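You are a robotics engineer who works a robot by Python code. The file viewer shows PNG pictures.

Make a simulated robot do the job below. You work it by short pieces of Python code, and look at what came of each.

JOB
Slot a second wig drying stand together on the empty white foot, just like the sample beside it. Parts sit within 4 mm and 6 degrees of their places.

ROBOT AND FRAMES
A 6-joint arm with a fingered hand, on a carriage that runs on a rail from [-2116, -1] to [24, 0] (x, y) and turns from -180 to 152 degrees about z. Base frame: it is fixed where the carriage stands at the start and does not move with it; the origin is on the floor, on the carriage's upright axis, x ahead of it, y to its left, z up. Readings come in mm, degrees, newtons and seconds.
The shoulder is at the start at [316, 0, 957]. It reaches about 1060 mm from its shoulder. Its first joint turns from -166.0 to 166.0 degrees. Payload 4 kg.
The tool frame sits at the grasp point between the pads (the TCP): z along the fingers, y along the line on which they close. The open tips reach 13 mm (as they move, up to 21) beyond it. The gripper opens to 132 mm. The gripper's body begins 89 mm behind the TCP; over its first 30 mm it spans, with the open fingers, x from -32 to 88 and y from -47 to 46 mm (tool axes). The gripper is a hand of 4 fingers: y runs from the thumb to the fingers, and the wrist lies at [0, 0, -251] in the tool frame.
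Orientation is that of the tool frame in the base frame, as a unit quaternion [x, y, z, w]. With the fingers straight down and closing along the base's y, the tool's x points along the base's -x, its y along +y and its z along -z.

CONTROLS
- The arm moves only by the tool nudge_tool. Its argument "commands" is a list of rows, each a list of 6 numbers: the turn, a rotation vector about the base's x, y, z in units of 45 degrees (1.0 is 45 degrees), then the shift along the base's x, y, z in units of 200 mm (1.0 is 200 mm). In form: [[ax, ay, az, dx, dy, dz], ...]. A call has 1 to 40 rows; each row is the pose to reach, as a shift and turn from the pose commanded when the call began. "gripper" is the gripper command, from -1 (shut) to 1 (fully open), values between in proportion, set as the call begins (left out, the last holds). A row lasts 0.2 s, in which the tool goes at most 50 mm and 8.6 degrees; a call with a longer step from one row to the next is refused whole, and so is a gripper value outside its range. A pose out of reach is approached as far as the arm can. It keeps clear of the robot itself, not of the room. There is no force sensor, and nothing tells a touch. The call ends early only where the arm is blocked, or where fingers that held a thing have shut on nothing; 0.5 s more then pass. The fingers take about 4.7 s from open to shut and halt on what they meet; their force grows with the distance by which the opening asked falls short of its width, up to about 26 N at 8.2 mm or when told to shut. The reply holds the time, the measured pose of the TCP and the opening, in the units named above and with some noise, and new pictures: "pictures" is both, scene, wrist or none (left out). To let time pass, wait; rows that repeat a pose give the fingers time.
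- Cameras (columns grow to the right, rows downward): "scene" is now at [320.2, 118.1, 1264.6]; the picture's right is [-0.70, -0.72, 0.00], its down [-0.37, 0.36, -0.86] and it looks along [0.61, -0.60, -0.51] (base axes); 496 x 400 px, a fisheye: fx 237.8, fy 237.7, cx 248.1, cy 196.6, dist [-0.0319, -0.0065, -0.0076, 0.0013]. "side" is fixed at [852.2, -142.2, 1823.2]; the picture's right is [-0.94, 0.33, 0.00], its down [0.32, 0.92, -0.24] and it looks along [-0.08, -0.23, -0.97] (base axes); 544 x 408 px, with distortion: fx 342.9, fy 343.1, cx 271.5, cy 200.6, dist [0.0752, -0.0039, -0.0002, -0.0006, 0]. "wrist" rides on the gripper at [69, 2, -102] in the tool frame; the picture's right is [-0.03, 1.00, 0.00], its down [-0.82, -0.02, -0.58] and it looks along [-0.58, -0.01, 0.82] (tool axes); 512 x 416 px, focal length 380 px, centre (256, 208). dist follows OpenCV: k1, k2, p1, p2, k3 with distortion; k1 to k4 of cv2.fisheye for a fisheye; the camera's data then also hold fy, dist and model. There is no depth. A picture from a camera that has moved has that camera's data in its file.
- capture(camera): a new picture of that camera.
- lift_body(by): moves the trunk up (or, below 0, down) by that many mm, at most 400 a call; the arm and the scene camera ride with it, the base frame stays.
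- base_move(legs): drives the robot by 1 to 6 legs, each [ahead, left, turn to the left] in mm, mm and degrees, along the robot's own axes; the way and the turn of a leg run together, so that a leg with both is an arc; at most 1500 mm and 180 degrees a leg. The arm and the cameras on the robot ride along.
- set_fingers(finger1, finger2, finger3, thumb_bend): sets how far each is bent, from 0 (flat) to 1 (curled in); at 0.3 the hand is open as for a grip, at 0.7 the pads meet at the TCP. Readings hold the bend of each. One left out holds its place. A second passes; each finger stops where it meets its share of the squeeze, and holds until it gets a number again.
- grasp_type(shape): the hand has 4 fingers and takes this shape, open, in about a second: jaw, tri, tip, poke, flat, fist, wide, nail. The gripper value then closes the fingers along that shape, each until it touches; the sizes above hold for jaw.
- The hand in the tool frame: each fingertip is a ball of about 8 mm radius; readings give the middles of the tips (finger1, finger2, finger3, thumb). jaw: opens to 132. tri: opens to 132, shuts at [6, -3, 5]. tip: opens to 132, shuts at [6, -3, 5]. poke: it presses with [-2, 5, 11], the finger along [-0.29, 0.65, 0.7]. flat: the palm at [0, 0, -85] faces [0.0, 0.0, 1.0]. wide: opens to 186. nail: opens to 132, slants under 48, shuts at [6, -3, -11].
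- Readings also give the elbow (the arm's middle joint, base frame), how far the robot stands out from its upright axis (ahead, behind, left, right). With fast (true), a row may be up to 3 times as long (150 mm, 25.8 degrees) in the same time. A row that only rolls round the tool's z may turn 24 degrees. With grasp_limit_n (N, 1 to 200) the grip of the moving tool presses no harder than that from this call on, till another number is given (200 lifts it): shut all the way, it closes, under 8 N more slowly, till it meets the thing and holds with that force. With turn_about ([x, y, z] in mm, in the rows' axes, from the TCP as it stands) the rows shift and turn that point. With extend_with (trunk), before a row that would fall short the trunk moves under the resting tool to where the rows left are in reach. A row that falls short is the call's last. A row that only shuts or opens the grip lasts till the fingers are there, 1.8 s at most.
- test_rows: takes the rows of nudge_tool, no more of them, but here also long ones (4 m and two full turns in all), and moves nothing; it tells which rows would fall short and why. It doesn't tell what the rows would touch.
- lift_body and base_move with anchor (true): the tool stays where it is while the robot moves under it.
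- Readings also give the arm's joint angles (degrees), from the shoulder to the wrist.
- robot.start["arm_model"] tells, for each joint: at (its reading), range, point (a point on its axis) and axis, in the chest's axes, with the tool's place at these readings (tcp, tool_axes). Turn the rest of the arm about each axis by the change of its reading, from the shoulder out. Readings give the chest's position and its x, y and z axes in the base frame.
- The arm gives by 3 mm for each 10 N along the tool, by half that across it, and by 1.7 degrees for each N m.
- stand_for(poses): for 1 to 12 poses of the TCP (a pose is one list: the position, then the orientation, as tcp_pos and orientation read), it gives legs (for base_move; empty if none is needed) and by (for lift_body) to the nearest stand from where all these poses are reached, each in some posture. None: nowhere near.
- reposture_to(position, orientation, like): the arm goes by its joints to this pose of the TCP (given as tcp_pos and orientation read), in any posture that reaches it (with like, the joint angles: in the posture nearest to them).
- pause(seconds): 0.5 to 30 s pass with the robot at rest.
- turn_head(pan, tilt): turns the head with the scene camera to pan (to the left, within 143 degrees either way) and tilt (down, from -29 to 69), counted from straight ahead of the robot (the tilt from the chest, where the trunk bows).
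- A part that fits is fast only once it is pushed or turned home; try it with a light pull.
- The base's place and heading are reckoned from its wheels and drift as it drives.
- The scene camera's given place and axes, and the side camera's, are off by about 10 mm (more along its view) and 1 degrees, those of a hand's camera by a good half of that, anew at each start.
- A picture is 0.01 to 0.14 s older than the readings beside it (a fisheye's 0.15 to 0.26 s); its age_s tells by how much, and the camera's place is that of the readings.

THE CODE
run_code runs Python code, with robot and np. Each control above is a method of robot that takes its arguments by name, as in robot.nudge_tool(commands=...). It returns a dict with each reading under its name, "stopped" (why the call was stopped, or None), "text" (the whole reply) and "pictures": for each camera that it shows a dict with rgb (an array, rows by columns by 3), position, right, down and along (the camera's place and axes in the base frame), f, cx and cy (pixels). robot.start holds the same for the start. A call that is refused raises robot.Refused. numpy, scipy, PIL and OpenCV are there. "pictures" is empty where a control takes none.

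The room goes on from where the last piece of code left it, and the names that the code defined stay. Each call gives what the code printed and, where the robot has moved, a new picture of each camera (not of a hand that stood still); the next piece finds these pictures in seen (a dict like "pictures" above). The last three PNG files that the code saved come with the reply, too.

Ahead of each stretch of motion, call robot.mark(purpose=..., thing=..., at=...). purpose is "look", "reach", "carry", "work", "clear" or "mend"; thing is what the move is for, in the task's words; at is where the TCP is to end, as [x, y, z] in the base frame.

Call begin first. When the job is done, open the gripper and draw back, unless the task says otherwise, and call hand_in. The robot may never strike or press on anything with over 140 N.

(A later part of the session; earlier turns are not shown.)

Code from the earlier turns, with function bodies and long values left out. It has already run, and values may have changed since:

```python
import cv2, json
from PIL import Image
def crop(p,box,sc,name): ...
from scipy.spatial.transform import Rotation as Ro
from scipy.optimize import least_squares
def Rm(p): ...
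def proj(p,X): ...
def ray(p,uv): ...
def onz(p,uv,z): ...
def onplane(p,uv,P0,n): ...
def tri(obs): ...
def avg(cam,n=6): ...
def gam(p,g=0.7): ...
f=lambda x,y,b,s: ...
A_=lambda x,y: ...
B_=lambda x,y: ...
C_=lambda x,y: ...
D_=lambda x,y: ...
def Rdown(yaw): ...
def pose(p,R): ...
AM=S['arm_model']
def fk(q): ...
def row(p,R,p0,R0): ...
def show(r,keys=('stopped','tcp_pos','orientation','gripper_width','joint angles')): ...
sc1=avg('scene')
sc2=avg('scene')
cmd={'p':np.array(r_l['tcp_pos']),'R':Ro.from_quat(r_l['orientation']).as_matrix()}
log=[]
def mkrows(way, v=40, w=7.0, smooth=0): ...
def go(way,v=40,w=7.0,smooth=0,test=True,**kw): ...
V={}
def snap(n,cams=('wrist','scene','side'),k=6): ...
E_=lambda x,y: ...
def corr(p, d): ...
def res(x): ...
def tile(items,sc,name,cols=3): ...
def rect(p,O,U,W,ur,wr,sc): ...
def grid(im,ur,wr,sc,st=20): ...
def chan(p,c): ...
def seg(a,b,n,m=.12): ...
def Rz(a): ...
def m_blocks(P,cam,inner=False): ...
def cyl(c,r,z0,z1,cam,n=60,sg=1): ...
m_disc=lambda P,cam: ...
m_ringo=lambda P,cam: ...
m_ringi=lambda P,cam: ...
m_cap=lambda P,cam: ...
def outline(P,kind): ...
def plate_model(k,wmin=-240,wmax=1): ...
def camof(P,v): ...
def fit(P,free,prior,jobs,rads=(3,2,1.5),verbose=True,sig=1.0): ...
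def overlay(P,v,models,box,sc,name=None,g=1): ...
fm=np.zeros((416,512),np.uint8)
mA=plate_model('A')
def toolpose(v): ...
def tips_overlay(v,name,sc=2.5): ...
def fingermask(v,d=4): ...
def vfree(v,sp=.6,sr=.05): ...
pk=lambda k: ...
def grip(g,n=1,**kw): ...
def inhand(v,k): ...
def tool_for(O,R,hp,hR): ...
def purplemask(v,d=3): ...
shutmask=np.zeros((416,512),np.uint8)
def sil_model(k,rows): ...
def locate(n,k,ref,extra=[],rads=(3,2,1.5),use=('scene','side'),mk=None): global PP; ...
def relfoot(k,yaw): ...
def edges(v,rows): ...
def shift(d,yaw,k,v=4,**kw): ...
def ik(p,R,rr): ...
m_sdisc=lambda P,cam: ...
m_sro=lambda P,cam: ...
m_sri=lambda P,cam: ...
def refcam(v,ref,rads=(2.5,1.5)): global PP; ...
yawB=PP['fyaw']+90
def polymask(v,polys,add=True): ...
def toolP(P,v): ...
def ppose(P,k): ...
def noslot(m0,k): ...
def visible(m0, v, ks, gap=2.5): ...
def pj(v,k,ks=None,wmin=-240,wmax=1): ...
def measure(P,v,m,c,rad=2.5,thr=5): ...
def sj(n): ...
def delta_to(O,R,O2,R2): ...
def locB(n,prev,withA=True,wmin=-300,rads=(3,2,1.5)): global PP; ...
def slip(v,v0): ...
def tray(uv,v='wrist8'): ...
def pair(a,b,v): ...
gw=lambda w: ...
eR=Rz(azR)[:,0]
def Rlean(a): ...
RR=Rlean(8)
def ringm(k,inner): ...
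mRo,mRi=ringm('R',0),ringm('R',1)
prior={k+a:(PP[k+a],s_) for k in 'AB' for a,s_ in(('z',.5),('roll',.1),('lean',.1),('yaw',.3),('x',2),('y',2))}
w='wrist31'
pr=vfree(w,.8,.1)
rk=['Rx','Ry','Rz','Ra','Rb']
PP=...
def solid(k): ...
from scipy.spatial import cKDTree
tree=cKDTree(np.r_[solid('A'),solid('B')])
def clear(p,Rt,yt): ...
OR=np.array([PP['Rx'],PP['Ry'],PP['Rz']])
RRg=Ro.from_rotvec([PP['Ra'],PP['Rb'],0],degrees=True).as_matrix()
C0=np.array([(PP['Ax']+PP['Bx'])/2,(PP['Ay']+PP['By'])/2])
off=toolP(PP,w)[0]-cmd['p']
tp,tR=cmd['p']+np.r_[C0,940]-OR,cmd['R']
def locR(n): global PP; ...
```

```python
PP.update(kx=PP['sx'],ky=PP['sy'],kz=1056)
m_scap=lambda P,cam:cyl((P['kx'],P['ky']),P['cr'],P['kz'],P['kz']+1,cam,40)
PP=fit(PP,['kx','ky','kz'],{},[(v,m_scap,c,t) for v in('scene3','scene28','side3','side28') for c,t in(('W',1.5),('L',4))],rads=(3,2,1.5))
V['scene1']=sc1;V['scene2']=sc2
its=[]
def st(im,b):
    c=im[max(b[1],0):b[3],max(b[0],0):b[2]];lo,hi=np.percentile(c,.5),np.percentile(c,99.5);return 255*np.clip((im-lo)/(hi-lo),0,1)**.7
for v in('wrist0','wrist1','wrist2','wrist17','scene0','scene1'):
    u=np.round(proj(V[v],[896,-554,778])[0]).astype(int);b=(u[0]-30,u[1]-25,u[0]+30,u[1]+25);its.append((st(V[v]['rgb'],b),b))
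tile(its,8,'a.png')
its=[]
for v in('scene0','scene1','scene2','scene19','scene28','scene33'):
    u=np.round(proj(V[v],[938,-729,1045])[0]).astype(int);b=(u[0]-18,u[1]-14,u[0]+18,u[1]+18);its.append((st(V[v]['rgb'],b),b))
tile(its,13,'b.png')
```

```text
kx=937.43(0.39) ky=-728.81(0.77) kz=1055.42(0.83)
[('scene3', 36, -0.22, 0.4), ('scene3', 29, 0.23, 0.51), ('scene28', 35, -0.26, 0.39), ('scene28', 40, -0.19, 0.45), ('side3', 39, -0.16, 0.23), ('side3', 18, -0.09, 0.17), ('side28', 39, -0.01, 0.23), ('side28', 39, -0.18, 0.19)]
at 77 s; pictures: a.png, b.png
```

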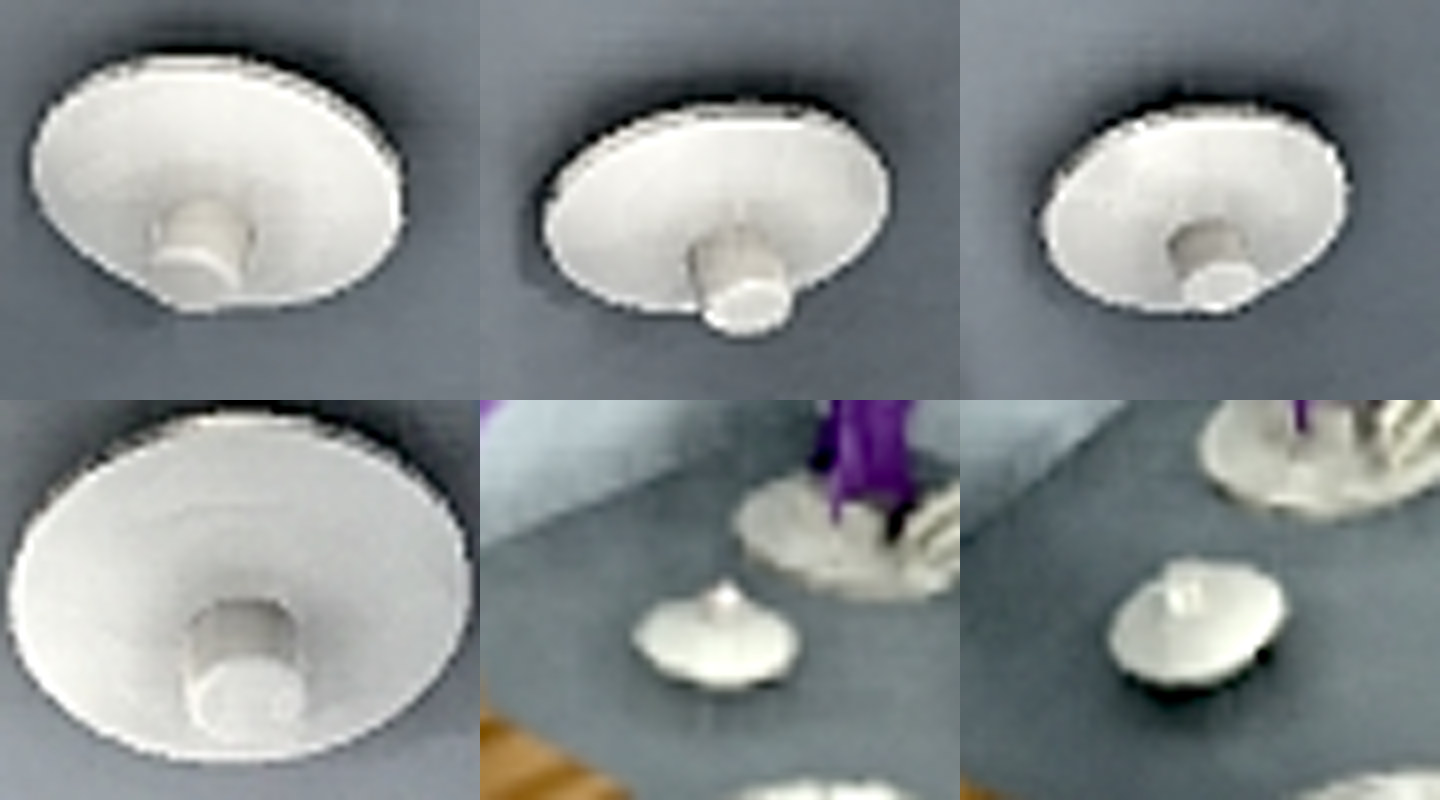

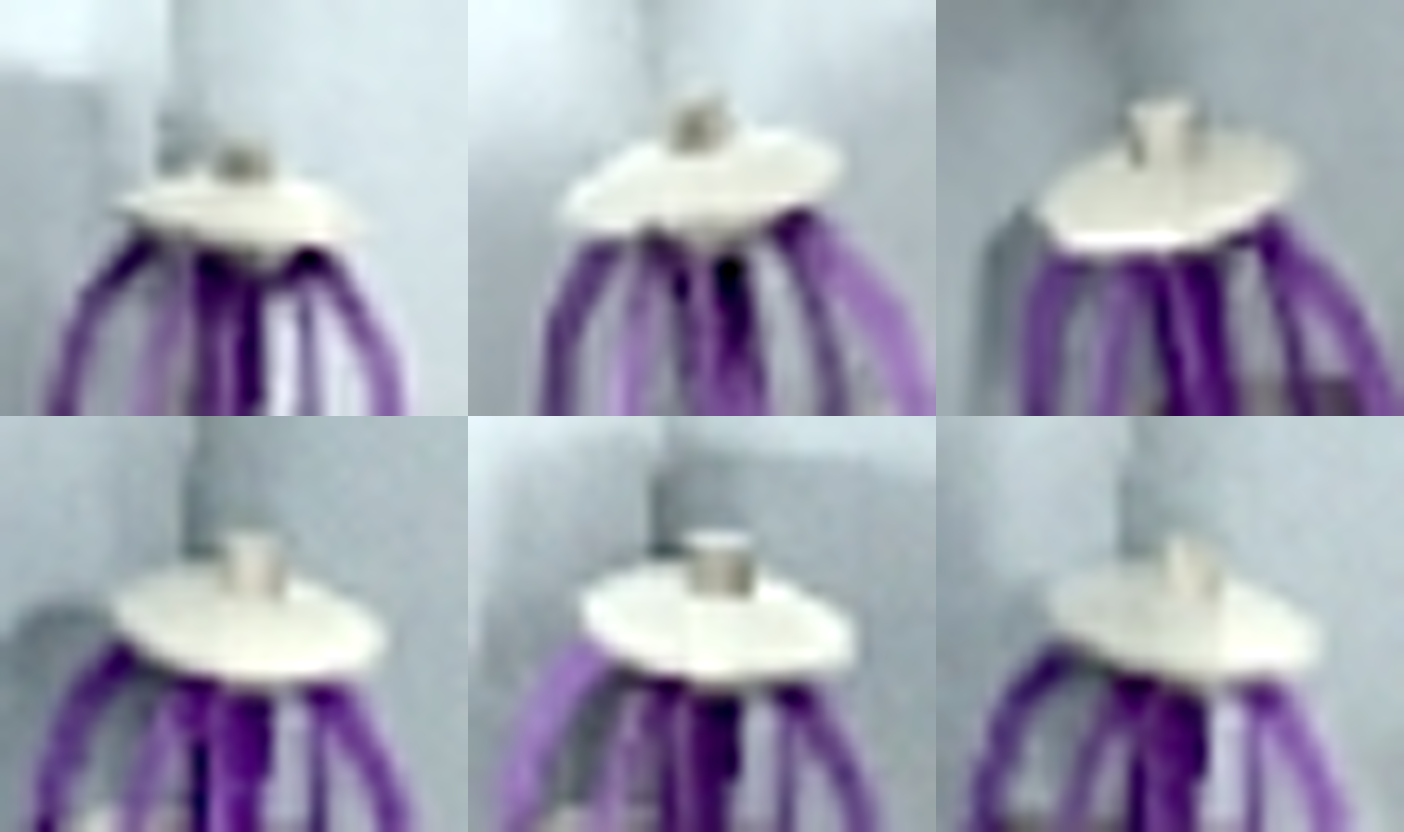

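```python
robot.mark(purpose="clear",thing="white ring",at=[635,-450,1075])
r=grip(gw(18),grasp_limit_n=200)
assert r['gripper_width']>14
p1=cmd['p'].copy()
r=go([(p1-2*eR+[0,0,18],RR),(p1-14*eR+[0,0,50],RR),(p1-8*eR+[0,0,125],RR)],v=16,smooth=.3)
snap(34,k=1)
def Rtilt(yaw,t): return Ro.from_rotvec(-t*Rz(yaw)[:,1],degrees=True).as_matrix()@Rdown(yaw)
pl=np.array([PP['cx'],PP['cy'],PP['tz']+38])-74*Rz(-85)[:,0];print(pl,Rtilt(-85,52))
robot.mark(purpose="look",thing="white cap",at=[float(x) for x in pl])
r=go([([665,-449,1100],Rdown(-82)),([830,-450,1105],Rtilt(-85,10)),([888,-465,1000],Rtilt(-85,27)),(pl+[0,0,30],Rtilt(-85,52)),(pl,Rtilt(-85,52))],v=32,w=6,smooth=.6,gripper=gw(60))
snap(35,k=1)
overlay(PP,'wrist35',[m_cap],(140,80,360,220),6,'a.png',.6);
```

```text
None 78.3 [642.4, -449.3, 955.2] 17.8 [[18.5, 17.1, 5.6], [-17.3, 18.2, 6.6], [-17.6, -17.6, 5.7], [18.8, -15.4, 4.9]] [0.64, 0.64, 0.64, 0.65]
tcp [635.1, -451.7, 1080.3] err [ 0.98 -0.55  1.69] [-0.08  0.18 -0.06] w 17.9 q [13.9, 9.5, 0.0, 111.3, 7.8, 54.7, -58.2] chest [272.7, -142.6, 1076.3]
[ 889.73 -480.08  800.52] [[-0.05  1.    0.07]
 [ 0.61  0.09 -0.79]
 [-0.79 -0.   -0.62]]
tcp [890.5, -480.2, 800.8] err [ 0.77 -0.12  0.28] [-0.11 -0.05 -0.11] w 59.5 q [-16.9, 59.5, 0.0, 89.1, -81.4, 49.3, 49.2] chest [272.7, -142.6, 1076.3]
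at 85 s; pictures: scene, wrist, side, a.png
```

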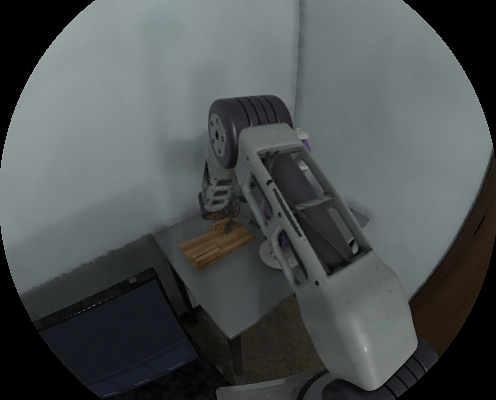

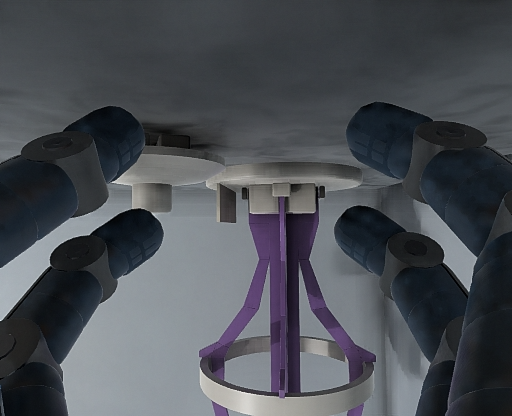

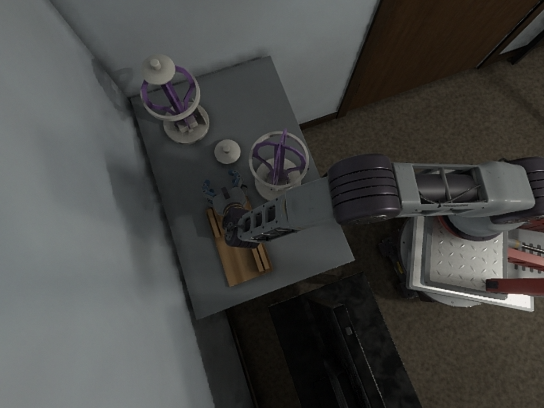

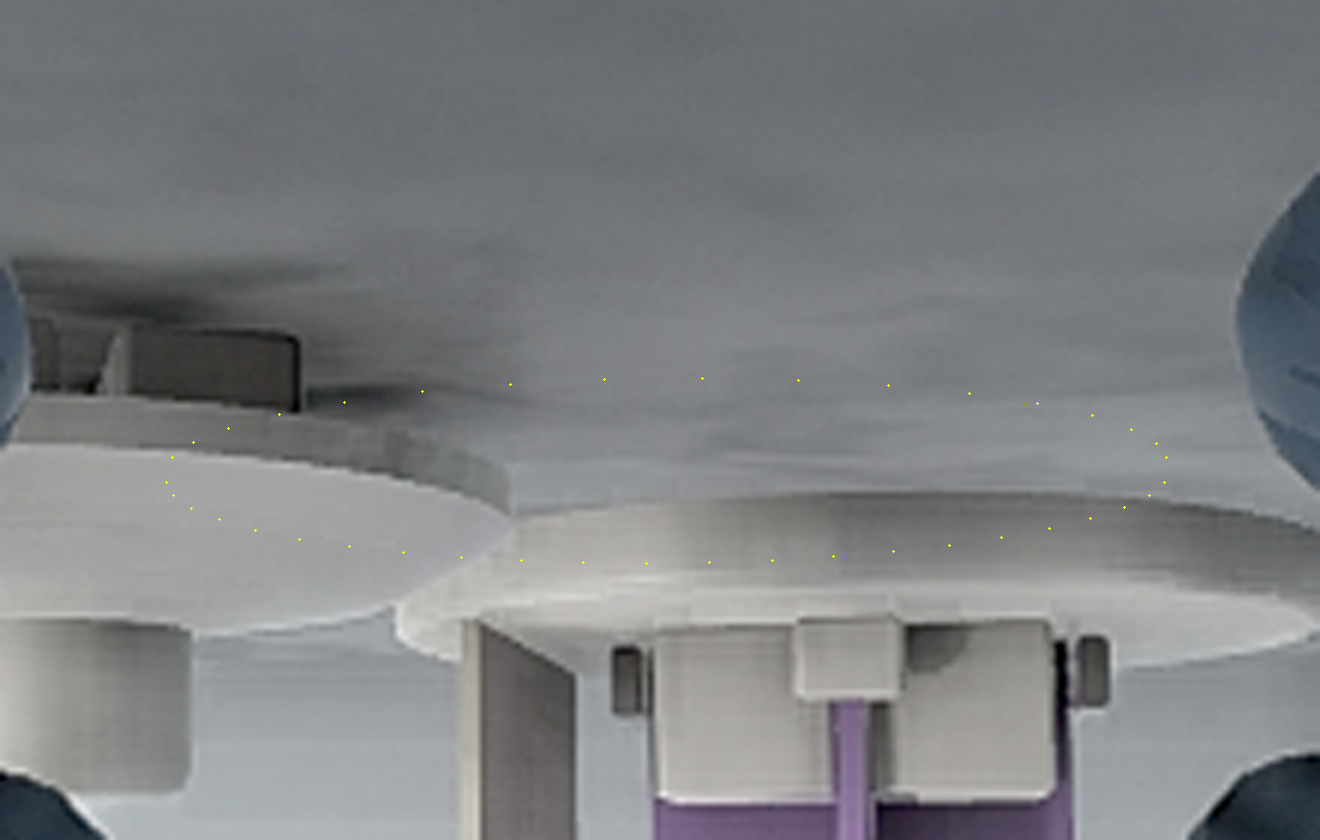

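```python
tile([(gam(V[v]),(130,50,330,300)) for v in('side33','side34','side35')],2.6,'b.png')
print(log[-1][1]['text'])
c=onz(camof(PP,'side35'),[(227.5,151)],779)[0];print(c)
PP.update(cx0=PP['cx'],cy0=PP['cy']);PP.update(cx=c[0],cy=c[1],cz0=776.5,cz1=780.5)
V['wrist35']['mask']=cv2.dilate((chan(V['wrist35'],'W')<-17).astype(np.uint8)&(chan(V['wrist35'],'L')<80),np.ones((9,9),np.uint8))
pr=vfree('wrist35',.7,.1)
PP=fit(PP,list(pr),pr,[('wrist35',m,'W',2) for m in(m_sdisc,m_sro)],rads=(4,2))
PP=fit(PP,['cx','cy','cz0','cz1'],{},[('side35',m_cap,'L'),('wrist35',m_cap,'W',2),('wrist35',m_cap,'L')],rads=(6,3,1.5))
c=overlay(PP,'wrist35',[m_cap],(100,105,250,225),9,None,.55);Image.fromarray(c[::-1,::-1]).save('a.png')
```

```text
clock: 85.0
tcp_pos: [890.5, -480.2, 800.8]
orientation: [0.608, 0.662, -0.297, 0.324]
gripper_width: 59.5
shape: jaw
bend: [0.52, 0.52, 0.52, 0.52]
fingertips: [[17.9, 37.8, 4.9], [-17.9, 38.0, 6.1], [-17.8, -38.5, 5.2], [19.7, -37.5, 4.7]]
joint angles: [-16.9, 59.5, 0.0, 89.1, -81.4, 49.3, 49.2]
elbow: [648.6, -230.5, 1256.5]
joints allow a turn about the tool's z of: [120.0, -220.0]
trunk travel left (down, up): [-392.0, 237.0]
robot x, y, heading: [25.1, 0.2, -30.0]
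stands out: [1046.0, 2120.0, 248.0, 1295.0]
chest position: [272.7, -142.6, 1076.3]
chest axes: [[0.8668, -0.4986, 0.0], [0.4986, 0.8668, 0.0], [0.0, 0.0, 1.0]]
head pan, tilt: [-10.0, 36.0]
[ 840.05 -581.94  779.  ]
wrist35_0=0.32(0.55) wrist35_1=0.60(0.46) wrist35_2=0.17(0.67) wrist35_3=-0.05(0.08) wrist35_4=0.04(0.08) wrist35_5=0.01(0.09)
[('wrist35', 26, -0.33, 0.35), ('wrist35', 7, -0.74, 0.74)]
cx=841.38(0.52) cy=-581.02(1.03) cz0=778.35(0.30) cz1=783.45(0.35)
[('side35', 40, 0.24, 0.25), ('wrist35', 6, -0.64, 0.76), ('wrist35', 19, 0.05, 0.31)]
at 85 s; pictures: b.png, a.png
```

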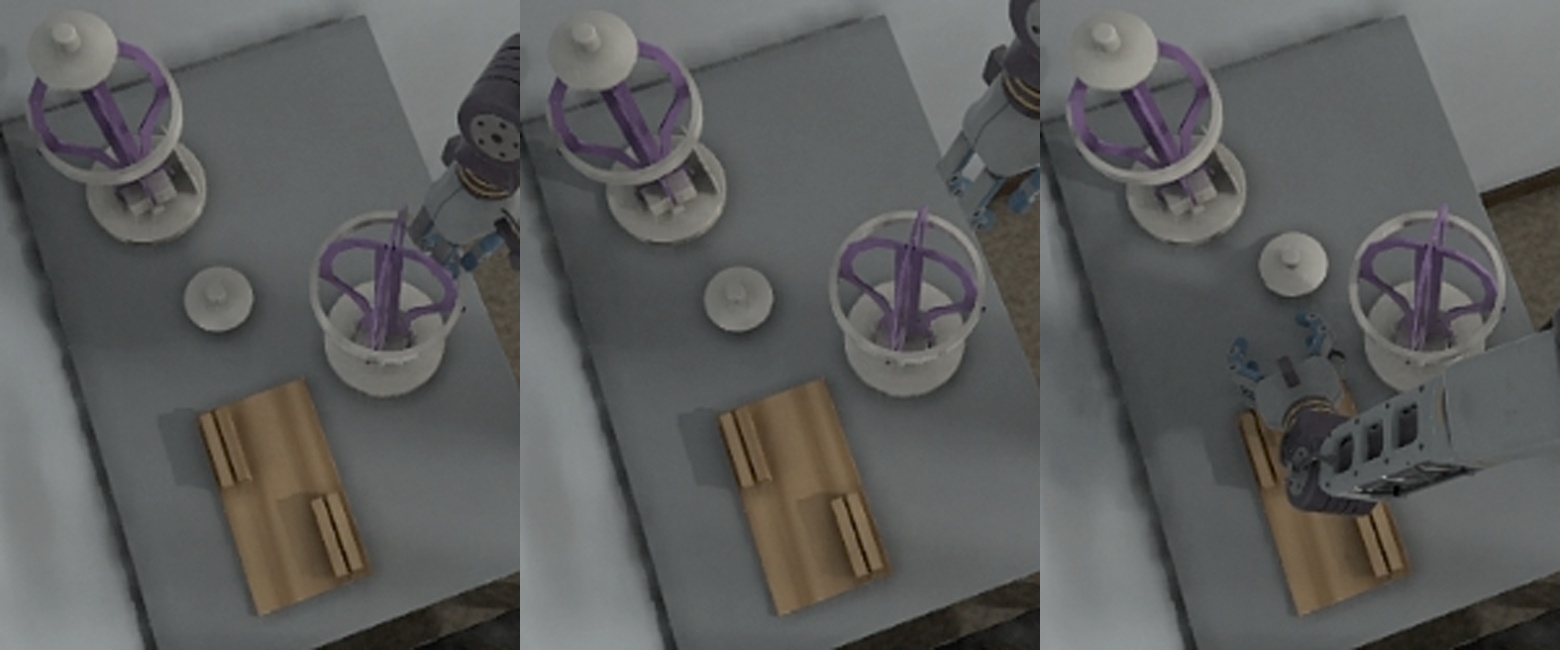

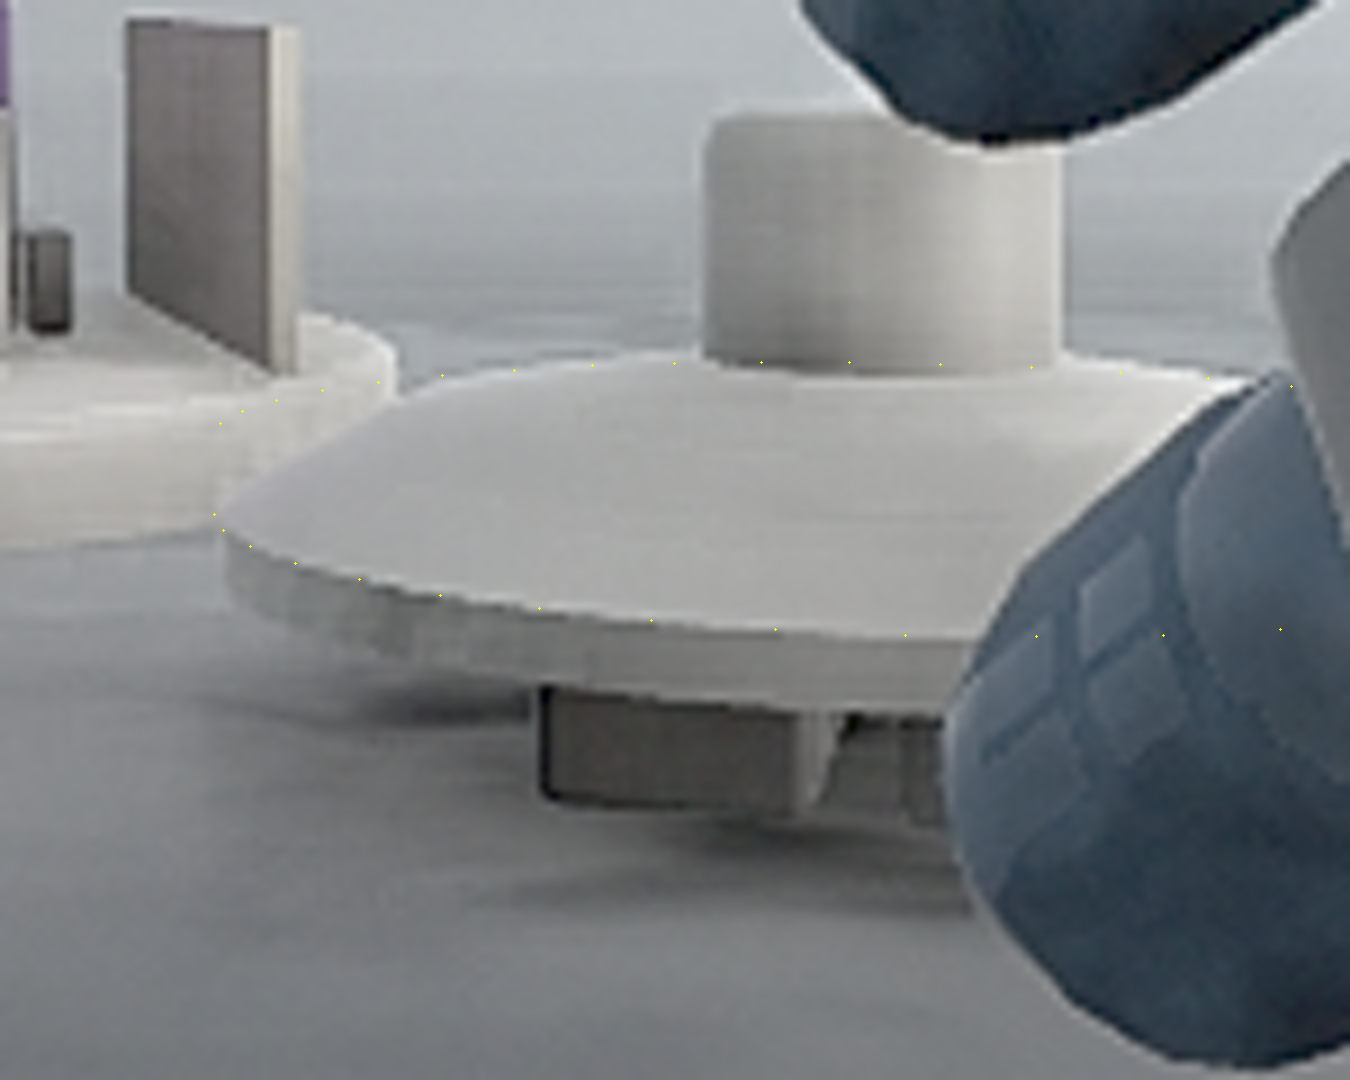

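```python
v='wrist35';p=camof(PP,v)
im=np.clip((V[v]['rgb']-15)/75,0,1)**.8*255
c=cv2.resize(im[125:155,138:198].astype(np.float32),None,fx=22,fy=22,interpolation=cv2.INTER_CUBIC);Image.fromarray(np.clip(c[::-1,::-1],0,255).astype(np.uint8)).save('a.png')
G=lambda x,y:(100+(1350-x)/9-.5,105+(1080-y)/9-.5)
print(onz(p,[G(545,800),G(797,812),G(910,822)],PP['tz']))
kc=tri([(p,G(883,240)),(camof(PP,'side35'),proj(camof(PP,'side35'),[PP['cx'],PP['cy'],795])[0])]);print(kc)
dd=np.array([PP['cx'],PP['cy'],0])-p['position']*[1,1,0];dd/=np.linalg.norm(dd);print(np.degrees(np.arctan2(dd[1],dd[0])),p['position'])
print(onplane(p,[G(703,240),G(1064,240),G(880,115),G(703,355),G(222,525),G(222,580)],[PP['cx'],PP['cy'],0],dd))
```

```text
[[ 863.48 -569.18  762.52]
 [ 848.76 -566.38  762.52]
 [ 842.58 -564.02  762.52]]
(array([ 841.11, -580.55,  795.93]), [array([0.5, 0. ]), array([ 0.1, -0. ])])
-101.25847989673325 [ 885.46 -359.62  812.49]
[[ 851.75 -583.08  795.8 ]
 [ 829.99 -578.75  795.96]
 [ 840.94 -580.93  803.85]
 [ 851.77 -583.09  788.34]
 [ 882.82 -589.27  776.34]
 [ 882.85 -589.27  772.61]]
at 85 s; pictures: a.png
```

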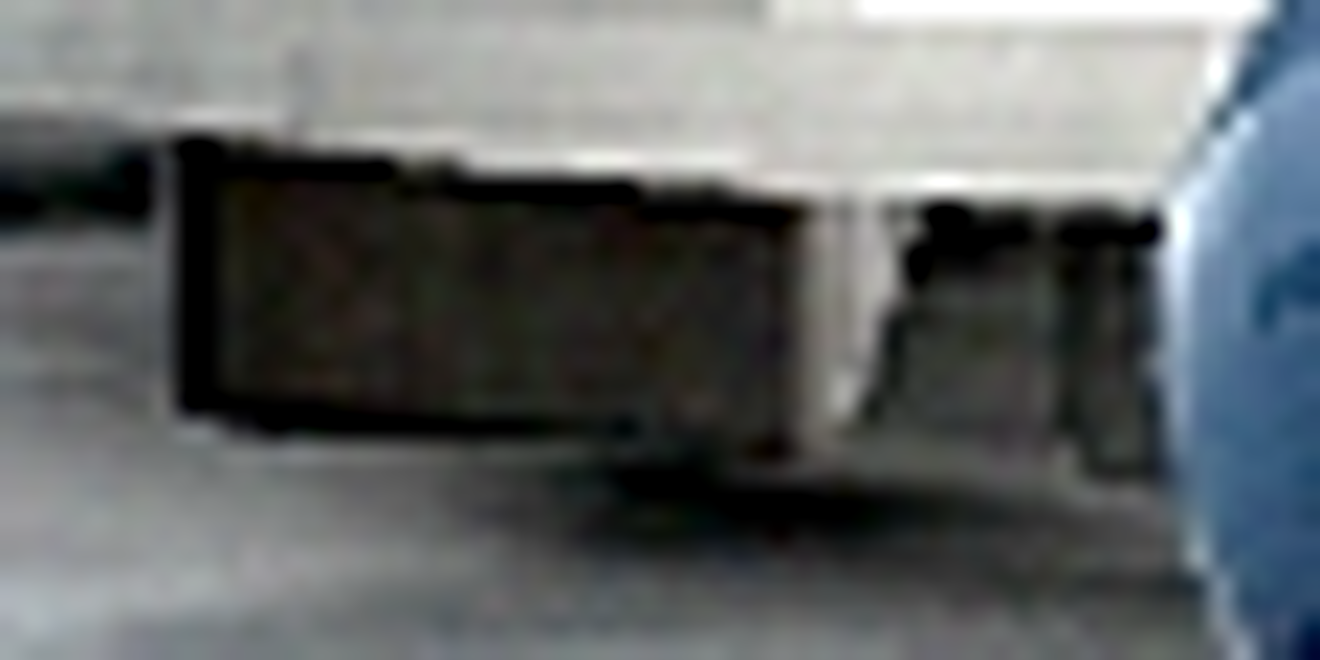

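```python
H_=lambda x,y:(138+(1320-x)/22-.5,125+(660-y)/22-.5)
I=chan(V['wrist35'],'L')
def ex(y,x0,x1):
    g=np.abs(np.diff(I[y-1:y+2,x0:x1].mean(0)));j=g.argmax();w_=g[max(j-1,0):j+2];return x0+.5+np.sum(w_*np.arange(max(j-1,0),j+2)[:len(w_)])/w_.sum()
kn=[(ex(y,a,b),y) for y in(190,196,202) for a,b in((127,136),(167,176))]
kc=onplane(p,kn,[PP['cx'],PP['cy'],0],dd);print(kc);kc=kc.mean(0)
obs=[(ex(y,a,b),y) for y in(137,140) for a,b in((186,195),(159,165),(147,152))];print(obs)
def e(x):
    Qc=Rz(x[0]);pts=np.array([[-x[1],x[1],0],[-x[1],x[2],0],[-x[1],-x[2],0]]*2)@Qc.T+kc
    d=ray(p,obs)[:,:2];d/=np.linalg.norm(d,axis=1,keepdims=True);q=pts[:,:2]-p['position'][:2];return d[:,0]*q[:,1]-d[:,1]*q[:,0]
so=least_squares(e,[-107,18.5,3.3]);print(so.x,so.fun);capyaw=so.x[0]
def chain(q,rr):
    R=np.eye(3);t=np.zeros(3);out=[]
    for i in range(7):
        a=np.array(AM['axis'][i]);pp=np.array(AM['point'][i]);out.append(R@pp+t)
        if np.linalg.norm(a)<.5: continue
        Ri=Ro.from_rotvec(a/np.linalg.norm(a)*np.radians(q[i]-AM['at'][i])).as_matrix();t=R@(pp-Ri@pp)+t;R=R@Ri
    return np.array(out)@np.array(rr['chest axes'])+rr['chest position']
a_=np.linspace(0,6.28,100);stand=cKDTree(np.r_[tree.data,np.c_[C0[0]+81*np.cos(a_),C0[1]+81*np.sin(a_),956+0*a_]])
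def armclear(way,**kw):
    rr=dict(log[-1][1]);out=[]
    for row_ in mkrows(way,**kw):
        pp=cmd['p']+200*np.array(row_[3:]);Rr=Ro.from_rotvec(45*np.array(row_[:3]),degrees=True).as_matrix()@cmd['R']
        q=ik(pp,Rr,rr);rr['joint angles']=q;c=chain(q,rr)
        out.append((round(stand.query(seg(c[4],c[5],30,0)[0])[0].min()),round(stand.query(seg(c[5],pp,30,0)[0])[0].min())))
    return out
Rcap=Rdown(capyaw);tcap=np.r_[kc[:2],797.5]-Rcap@[6,-3,5]
wayc=[([872,-520,865],Rtilt(-95,28)),(tcap+[0,0,50],Rcap),(tcap,Rcap)]
print(tcap,armclear(wayc,smooth=.8))
ims=[]
for n in(3,28):
    rr=V['wrist%d'%n]['r'];c=chain(rr['joint angles'],rr);U=(c[5]-c[1])*[1,1,0];U/=np.linalg.norm(U);pc=dict(camof(PP,'side%d'%n));pc['rgb']=gam(pc,.6)
    ims.append(grid(rect(pc,c[5],U,[0,0,1],(-280,80),(-140,220),2),(-280,80),(-140,220),2));print((c[4]-c[5])@U,(c[4]-c[5])[2])
Image.fromarray(np.hstack(ims)).save('a.png')
```

```text
[[ 830.12 -578.78  791.51]
 [ 851.77 -583.09  791.23]
 [ 830.11 -578.77  794.92]
 [ 851.61 -583.06  794.73]
 [ 830.12 -578.78  798.32]
 [ 851.62 -583.06  798.23]]
[(np.float64(189.44007490636704), 137), (np.float64(160.61320754716982), 137), (np.float64(149.44392523364485), 137), (np.float64(189.31704260651628), 140), (np.float64(160.90425531914894), 140), (np.float64(149.625), 140)]
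[-107.05   18.29    2.91] [-0.04  0.07  0.05  0.04 -0.08 -0.05]
[ 842.   -587.54  802.5 ] [(131, 108), (126, 96), (122, 84), (124, 79), (125, 78), (126, 80), (118, 84), (118, 91), (122, 101), (118, 109), (108, 111), (102, 112)]
-238.3402937957885 92.39103970906854
-184.53183465665262 176.89395634064476
at 85 s; pictures: a.png
```

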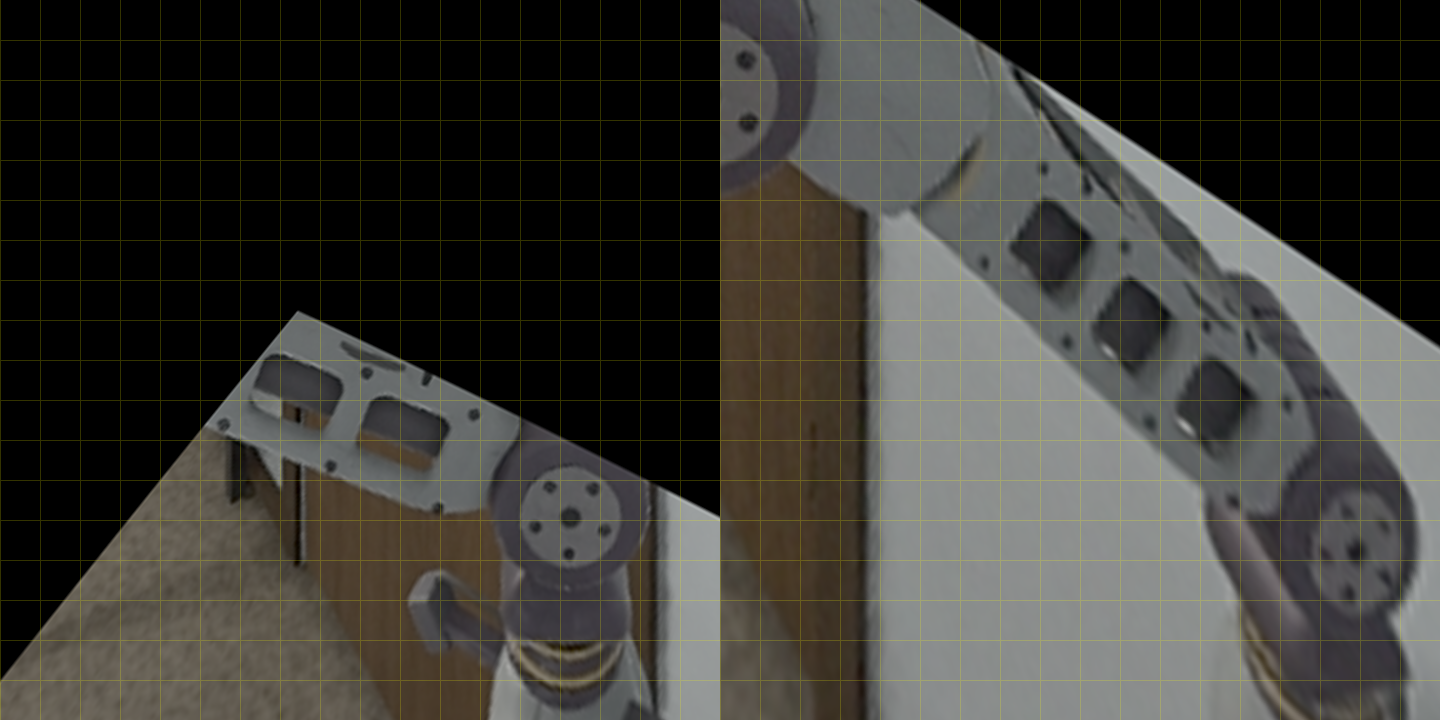

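```python
robot.mark(purpose="reach",thing="white cap",at=[float(x) for x in tcap])
wayc=[([892,-488,835],Rtilt(-86,46)),([885,-540,870],Rtilt(-95,22)),(tcap+[0,0,50],Rcap)]
print(armclear(wayc,v=25,w=4.5,smooth=.8))
r=go(wayc,v=25,w=4.5,smooth=.8)
r=robot.grasp_type(shape='tri');log.append((dict(cmd),r));print(r['fingertips'],r['bend'],r['gripper_width'])
snap(36,k=1)
PP.update(cx=kc[0],cy=kc[1],cz0=772.6,cz1=776.4,cr=42.3)
m_knob=lambda P,cam:cyl((P['cx'],P['cy']),11,803.8,803.8,cam,24)
overlay(PP,'wrist36',[m_cap,m_knob],(100,0,420,260),4,'a.png');
```

```text
[(133, 110), (133, 101), (130, 93), (128, 89), (129, 88), (129, 90), (132, 93), (136, 97), (133, 99), (128, 98), (125, 99), (125, 102), (128, 106), (132, 110), (134, 112)]
tcp [841.8, -587.4, 852.8] err [-0.2   0.14  0.3 ] [ 0.02  0.16 -0.04] w 59.5 q [8.0, 57.9, 0.0, 63.7, -0.1, 58.5, -20.8] chest [272.7, -142.5, 1076.3]
[[18.1, 72.6, 4.6], [-18.4, 73.8, 5.4], [-18.4, -72.9, 5.5], [18.2, -74.5, 6.7]] [0.3, 0.3, 0.31, 0.32] 128.8
at 89 s; pictures: scene, wrist, side, a.png
```

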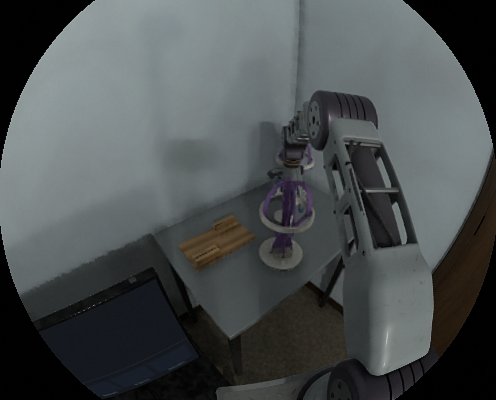

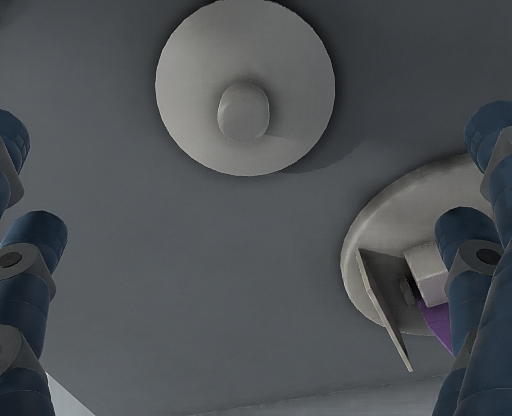

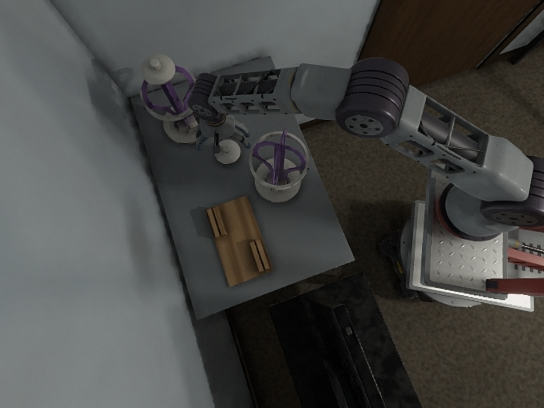

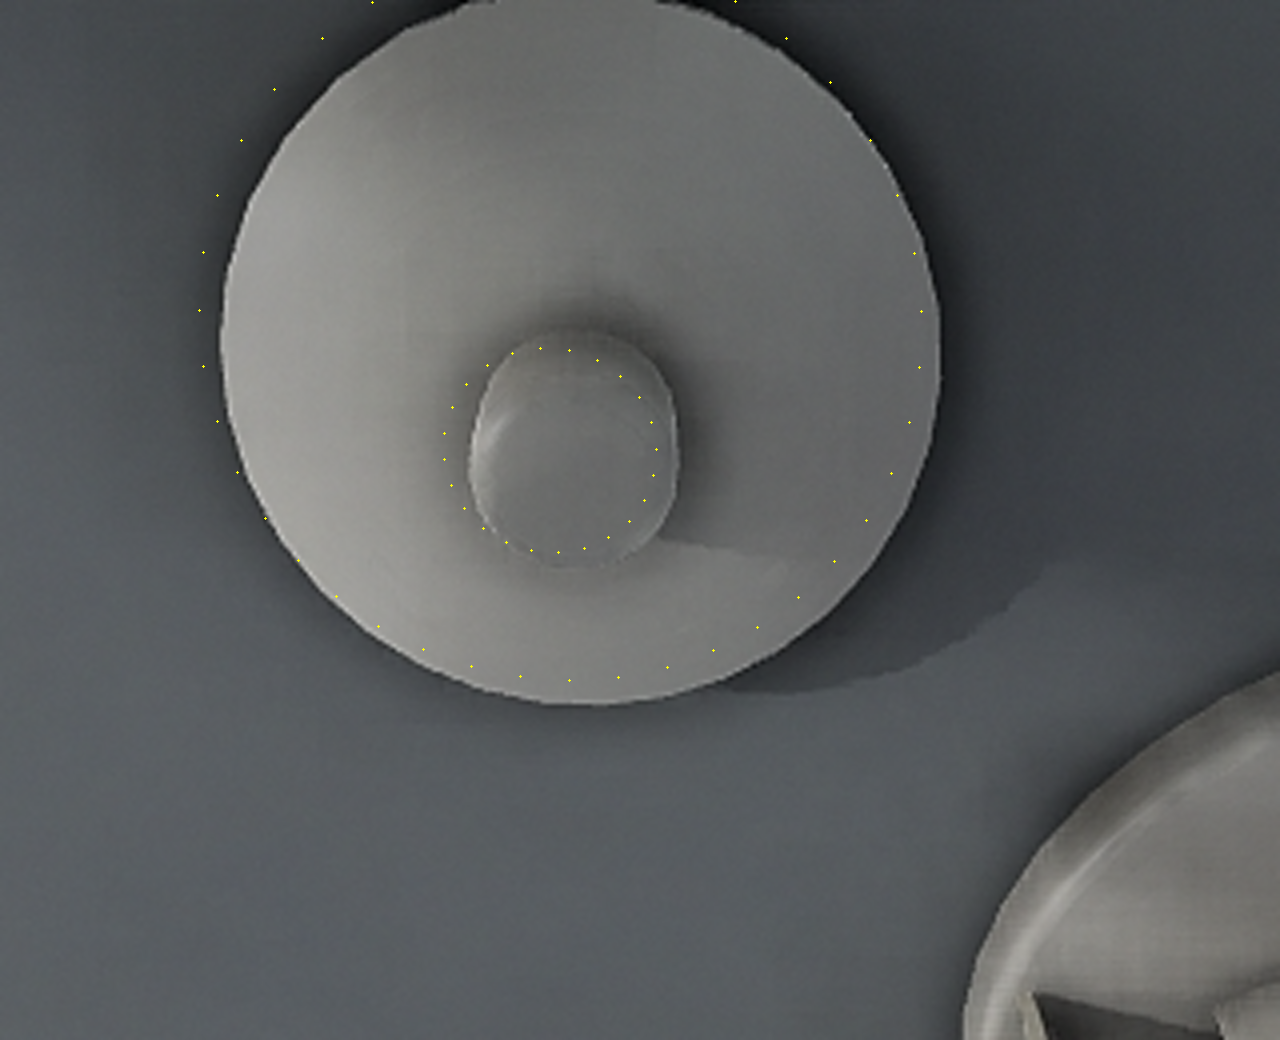

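```python
for v in('side35','side36'): fit(PP,['cx','cy'],{},[(v,m_cap,'L')],rads=(3,1.5))
PP.update(Cx=kc[0]+1.5,Cy=kc[1]-3.5,Cz=772.6,Ca=0,Cb=0)
def cpose(P): return np.array([P['Cx'],P['Cy'],P['Cz']]),Ro.from_rotvec([P['Ca'],P['Cb'],0],degrees=True).as_matrix()
def capm(n):
    def m(P,cam):
        O,R=cpose(P);X,T,N=cyl((0,0),P['cr'],0,3.8,(cam-O)@R,n);return X@R.T+O,T@R.T,N@R.T
    return m
mC=capm(120)
V['wrist36']['mask']=fm;pr=vfree('wrist36',.7,.08)
PP=fit(PP,['Cx','Cy','cr']+list(pr),pr,[('wrist36',mC,'L'),('wrist36',m_sdisc,'L'),('side36',capm(40),'L')],rads=(6,3,1.5))
def facets(v,c='L',ns=(16,20,24,28,32,36,40,48,64)):
    m=capm(720);e_,n_,ok=measure(PP,v,m,c,2,3);p=camof(PP,v);O,R=cpose(PP);X=m(PP,p['position'])[0]
    d=((e_-proj(p,X))*n_).sum(1);a=np.arange(720)*.5;ok&=abs(d)<1
    from scipy.ndimage import gaussian_filter1d as gf
    d=d-gf(d*ok,25,mode='wrap')/np.maximum(gf(ok*1.,25,mode='wrap'),1e-6)
    out=[]
    for k in ns:
        z=2*np.mean(d[ok]*np.exp(1j*k*np.radians(a[ok])));out.append((k,round(abs(z),3),round(np.degrees(np.angle(z))/k,2)))
    print(ok.sum(),[(k,float(a),float(b)) for k,a,b in out])
facets('wrist36');print([(k,round((capyaw+180/k)%(360/k)-180/k,2)) for k in(24,32,36,40,48)])
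print(toolP(PP,'wrist36')[0]-cmd['p'])
```

```text
cx=841.89(0.81) cy=-583.73(0.91)
[('side35', 40, 0.17, 0.18)]
cx=841.93(0.90) cy=-583.84(0.99)
[('side36', 36, 0.17, 0.17)]
Cx=841.50(0.27) Cy=-583.71(0.36) cr=42.33(0.13) wrist36_0=-0.72(0.36) wrist36_1=-0.97(0.37) wrist36_2=0.38(0.63) wrist36_3=0.05(0.07) wrist36_4=-0.05(0.07) wrist36_5=-0.01(0.08)
[('wrist36', 107, 0.0, 0.1), ('wrist36', 24, 0.08, 0.16), ('side36', 36, 0.2, 0.2)]
647 [(16, 0.012, -3.27), (20, 0.016, -7.8), (24, 0.03, -7.28), (28, 0.017, 5.35), (32, 0.161, -3.77), (36, 0.01, -2.22), (40, 0.019, 0.27), (48, 0.005, 1.55), (64, 0.026, 1.79)]
[(24, np.float64(-2.05)), (32, np.float64(5.45)), (36, np.float64(2.95)), (40, np.float64(0.95)), (48, np.float64(-2.05))]
[ 0.93 -0.45 -0.18]
at 89 s; pictures: none, as the robot has not moved
```

```python
v='wrist35';p=camof(PP,v);Cc=np.array([PP['Cx'],PP['Cy'],0]);kc2=onplane(p,kn,Cc,dd).mean(0);print(kc2,Cc)
kc=kc2;so=least_squares(e,[-107,18.5,3.3]);print(so.x)
for y in(134,136,138,140,142): print(y,I[y,145:166].round())
# facet phase of the foot, whose turn is known
for v in('wrist3','wrist4','wrist9','wrist16','wrist24'):
    m=lambda P,cam:cyl((P['fx'],P['fy']),P['fr'],P['tz'],P['fdz'],cam,720)
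    e_,n_,ok=measure(PP,v,m,'L',2,3);pp=camof(PP,v);d=((e_-proj(pp,m(PP,pp['position'])[0]))*n_).sum(1);a=np.arange(720)*.5-PP['fyaw'];ok&=abs(d)<1;d-=d[ok].mean()
    print(v,[(k,round(float(abs(z)),3),round(float(np.degrees(np.angle(z))/k),2)) for k in(24,32,36,40,48) for z in[2*np.mean(d[ok]*np.exp(1j*k*np.radians(a[ok])))]])
ims=[]
for yw in(-107,-105):
    c=cv2.resize((np.clip((V['wrist35']['rgb']-15)/120,0,1)**.7*255)[125:155,138:198].astype(np.float32),None,fx=18,fy=18,interpolation=cv2.INTER_CUBIC).clip(0,255).astype(np.uint8)
    a_,s_=18.5,3.1
    for sx in(1,-1):
        for sy in(1,-1):
            X=np.array([[s_,s_,0],[a_,s_,0],[a_,a_,0],[s_,a_,0]])*[sx,sy,1]@Rz(yw).T+[kc2[0],kc2[1],PP['tz']]
            cv2.polylines(c,[np.round((proj(p,X)-[138,125]+.5)*18).astype(np.int32)],True,(255,255,0),1)
    ims.append(c[::-1,::-1])
Image.fromarray(np.vstack(ims)).save('a.png')
```

```text
[ 840.37 -583.49  794.62] [ 841.5  -583.71    0.  ]
[-107.05   18.51    2.94]
134 [24. 27. 28. 22. 34. 29. 32. 30. 32. 32. 32. 33. 33. 32. 34. 35. 27. 16. 16. 19. 17.]
136 [24. 25. 25. 23. 19. 30. 28. 28. 28. 28. 28. 25. 25. 21. 52. 45. 32. 23. 23. 22. 24.]
138 [42. 24. 23. 22. 21. 27. 27. 28. 27. 26. 26. 24. 20. 40. 46. 44. 32. 22. 21. 21. 22.]
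140 [33. 22. 26. 19. 20. 28. 25. 25. 24. 24. 22. 19. 25. 53. 46. 45. 32. 21. 22. 21. 20.]
142 [39. 17. 20. 17. 16. 25. 23. 21. 19. 19. 18. 13. 55. 61. 50. 47. 32. 20. 20. 20. 20.]
wrist3 [(24, 0.018, 4.07), (32, 0.01, 3.13), (36, 0.008, 2.63), (40, 0.046, 0.04), (48, 0.012, -1.86)]
wrist4 [(24, 0.007, -4.29), (32, 0.026, 1.6), (36, 0.027, -4.98), (40, 0.061, 0.22), (48, 0.005, 2.82)]
wrist9 [(24, 0.019, 7.1), (32, 0.015, -4.17), (36, 0.027, -4.22), (40, 0.084, -0.11), (48, 0.008, 3.56)]
wrist16 [(24, 0.022, -7.38), (32, 0.023, 3.42), (36, 0.03, 1.05), (40, 0.091, 0.24), (48, 0.024, 0.71)]
wrist24 [(24, 0.005, -5.45), (32, 0.01, 1.46), (36, 0.022, -1.81), (40, 0.052, 0.53), (48, 0.026, 0.04)]
at 89 s; pictures: a.png
```

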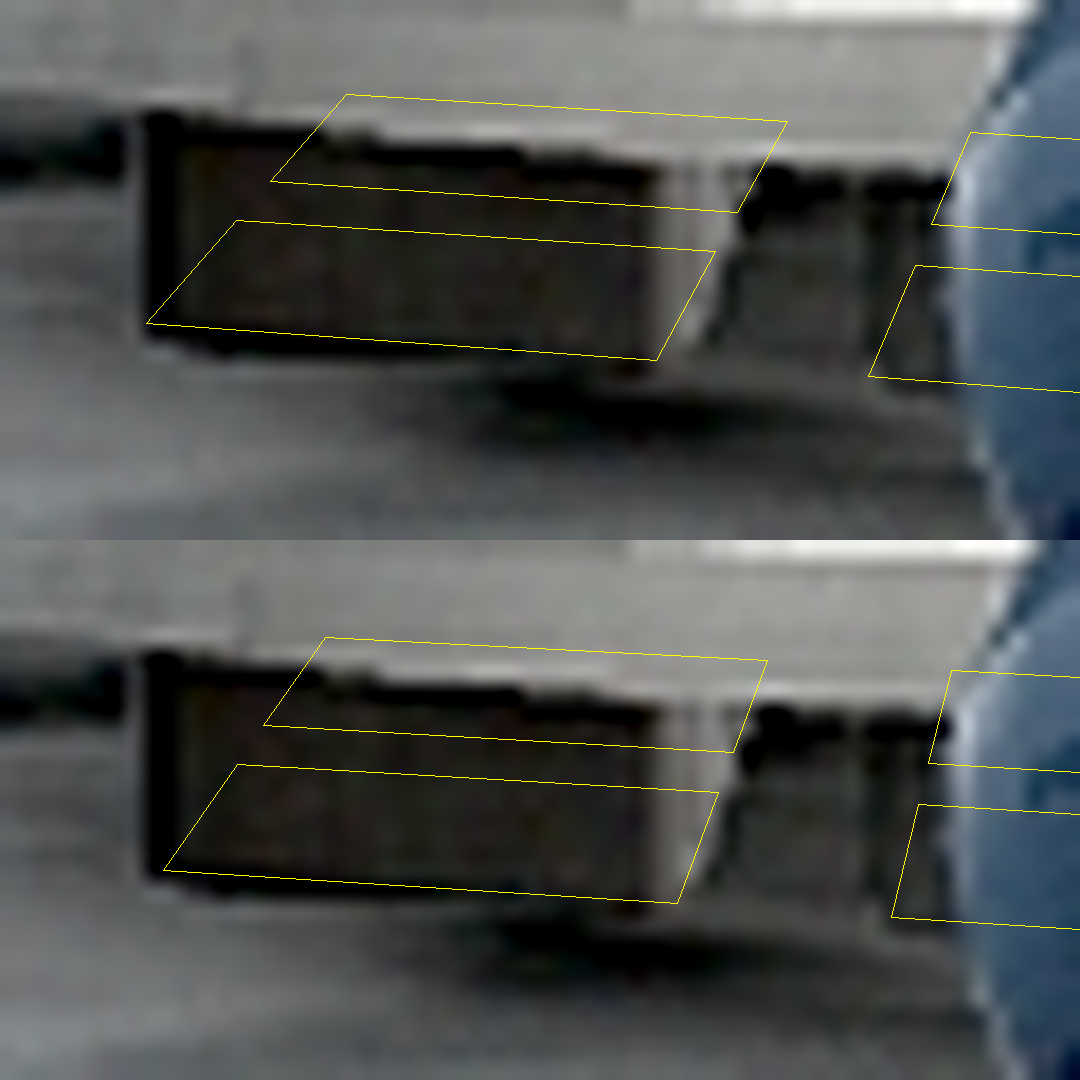

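```python
capyaw=-105.0;Rcap=Rdown(capyaw)
tcap=np.array([PP['Cx'],PP['Cy'],797.5])-Rcap@[6,-1,5]-[.6,-.3,0]
r=go([(tcap+[0,0,26],Rcap)],v=3,gripper=gw(44))
print(r['fingertips'],r['bend'])
snap(37,k=1)
```

```text
tcp [839.4, -590.1, 829.2] err [-0.91 -0.63  0.7 ] [-0.14  0.18 -0.11] w 43.7 q [8.2, 59.8, 0.0, 63.8, -0.1, 56.5, -23.0] chest [272.7, -142.6, 1076.3]
[[17.9, 29.7, 4.5], [-17.7, 30.7, 4.7], [-17.9, -28.9, 5.3], [19.5, -29.6, 6.2]] [0.57, 0.57, 0.57, 0.57]
at 92 s; pictures: scene, wrist, side
```

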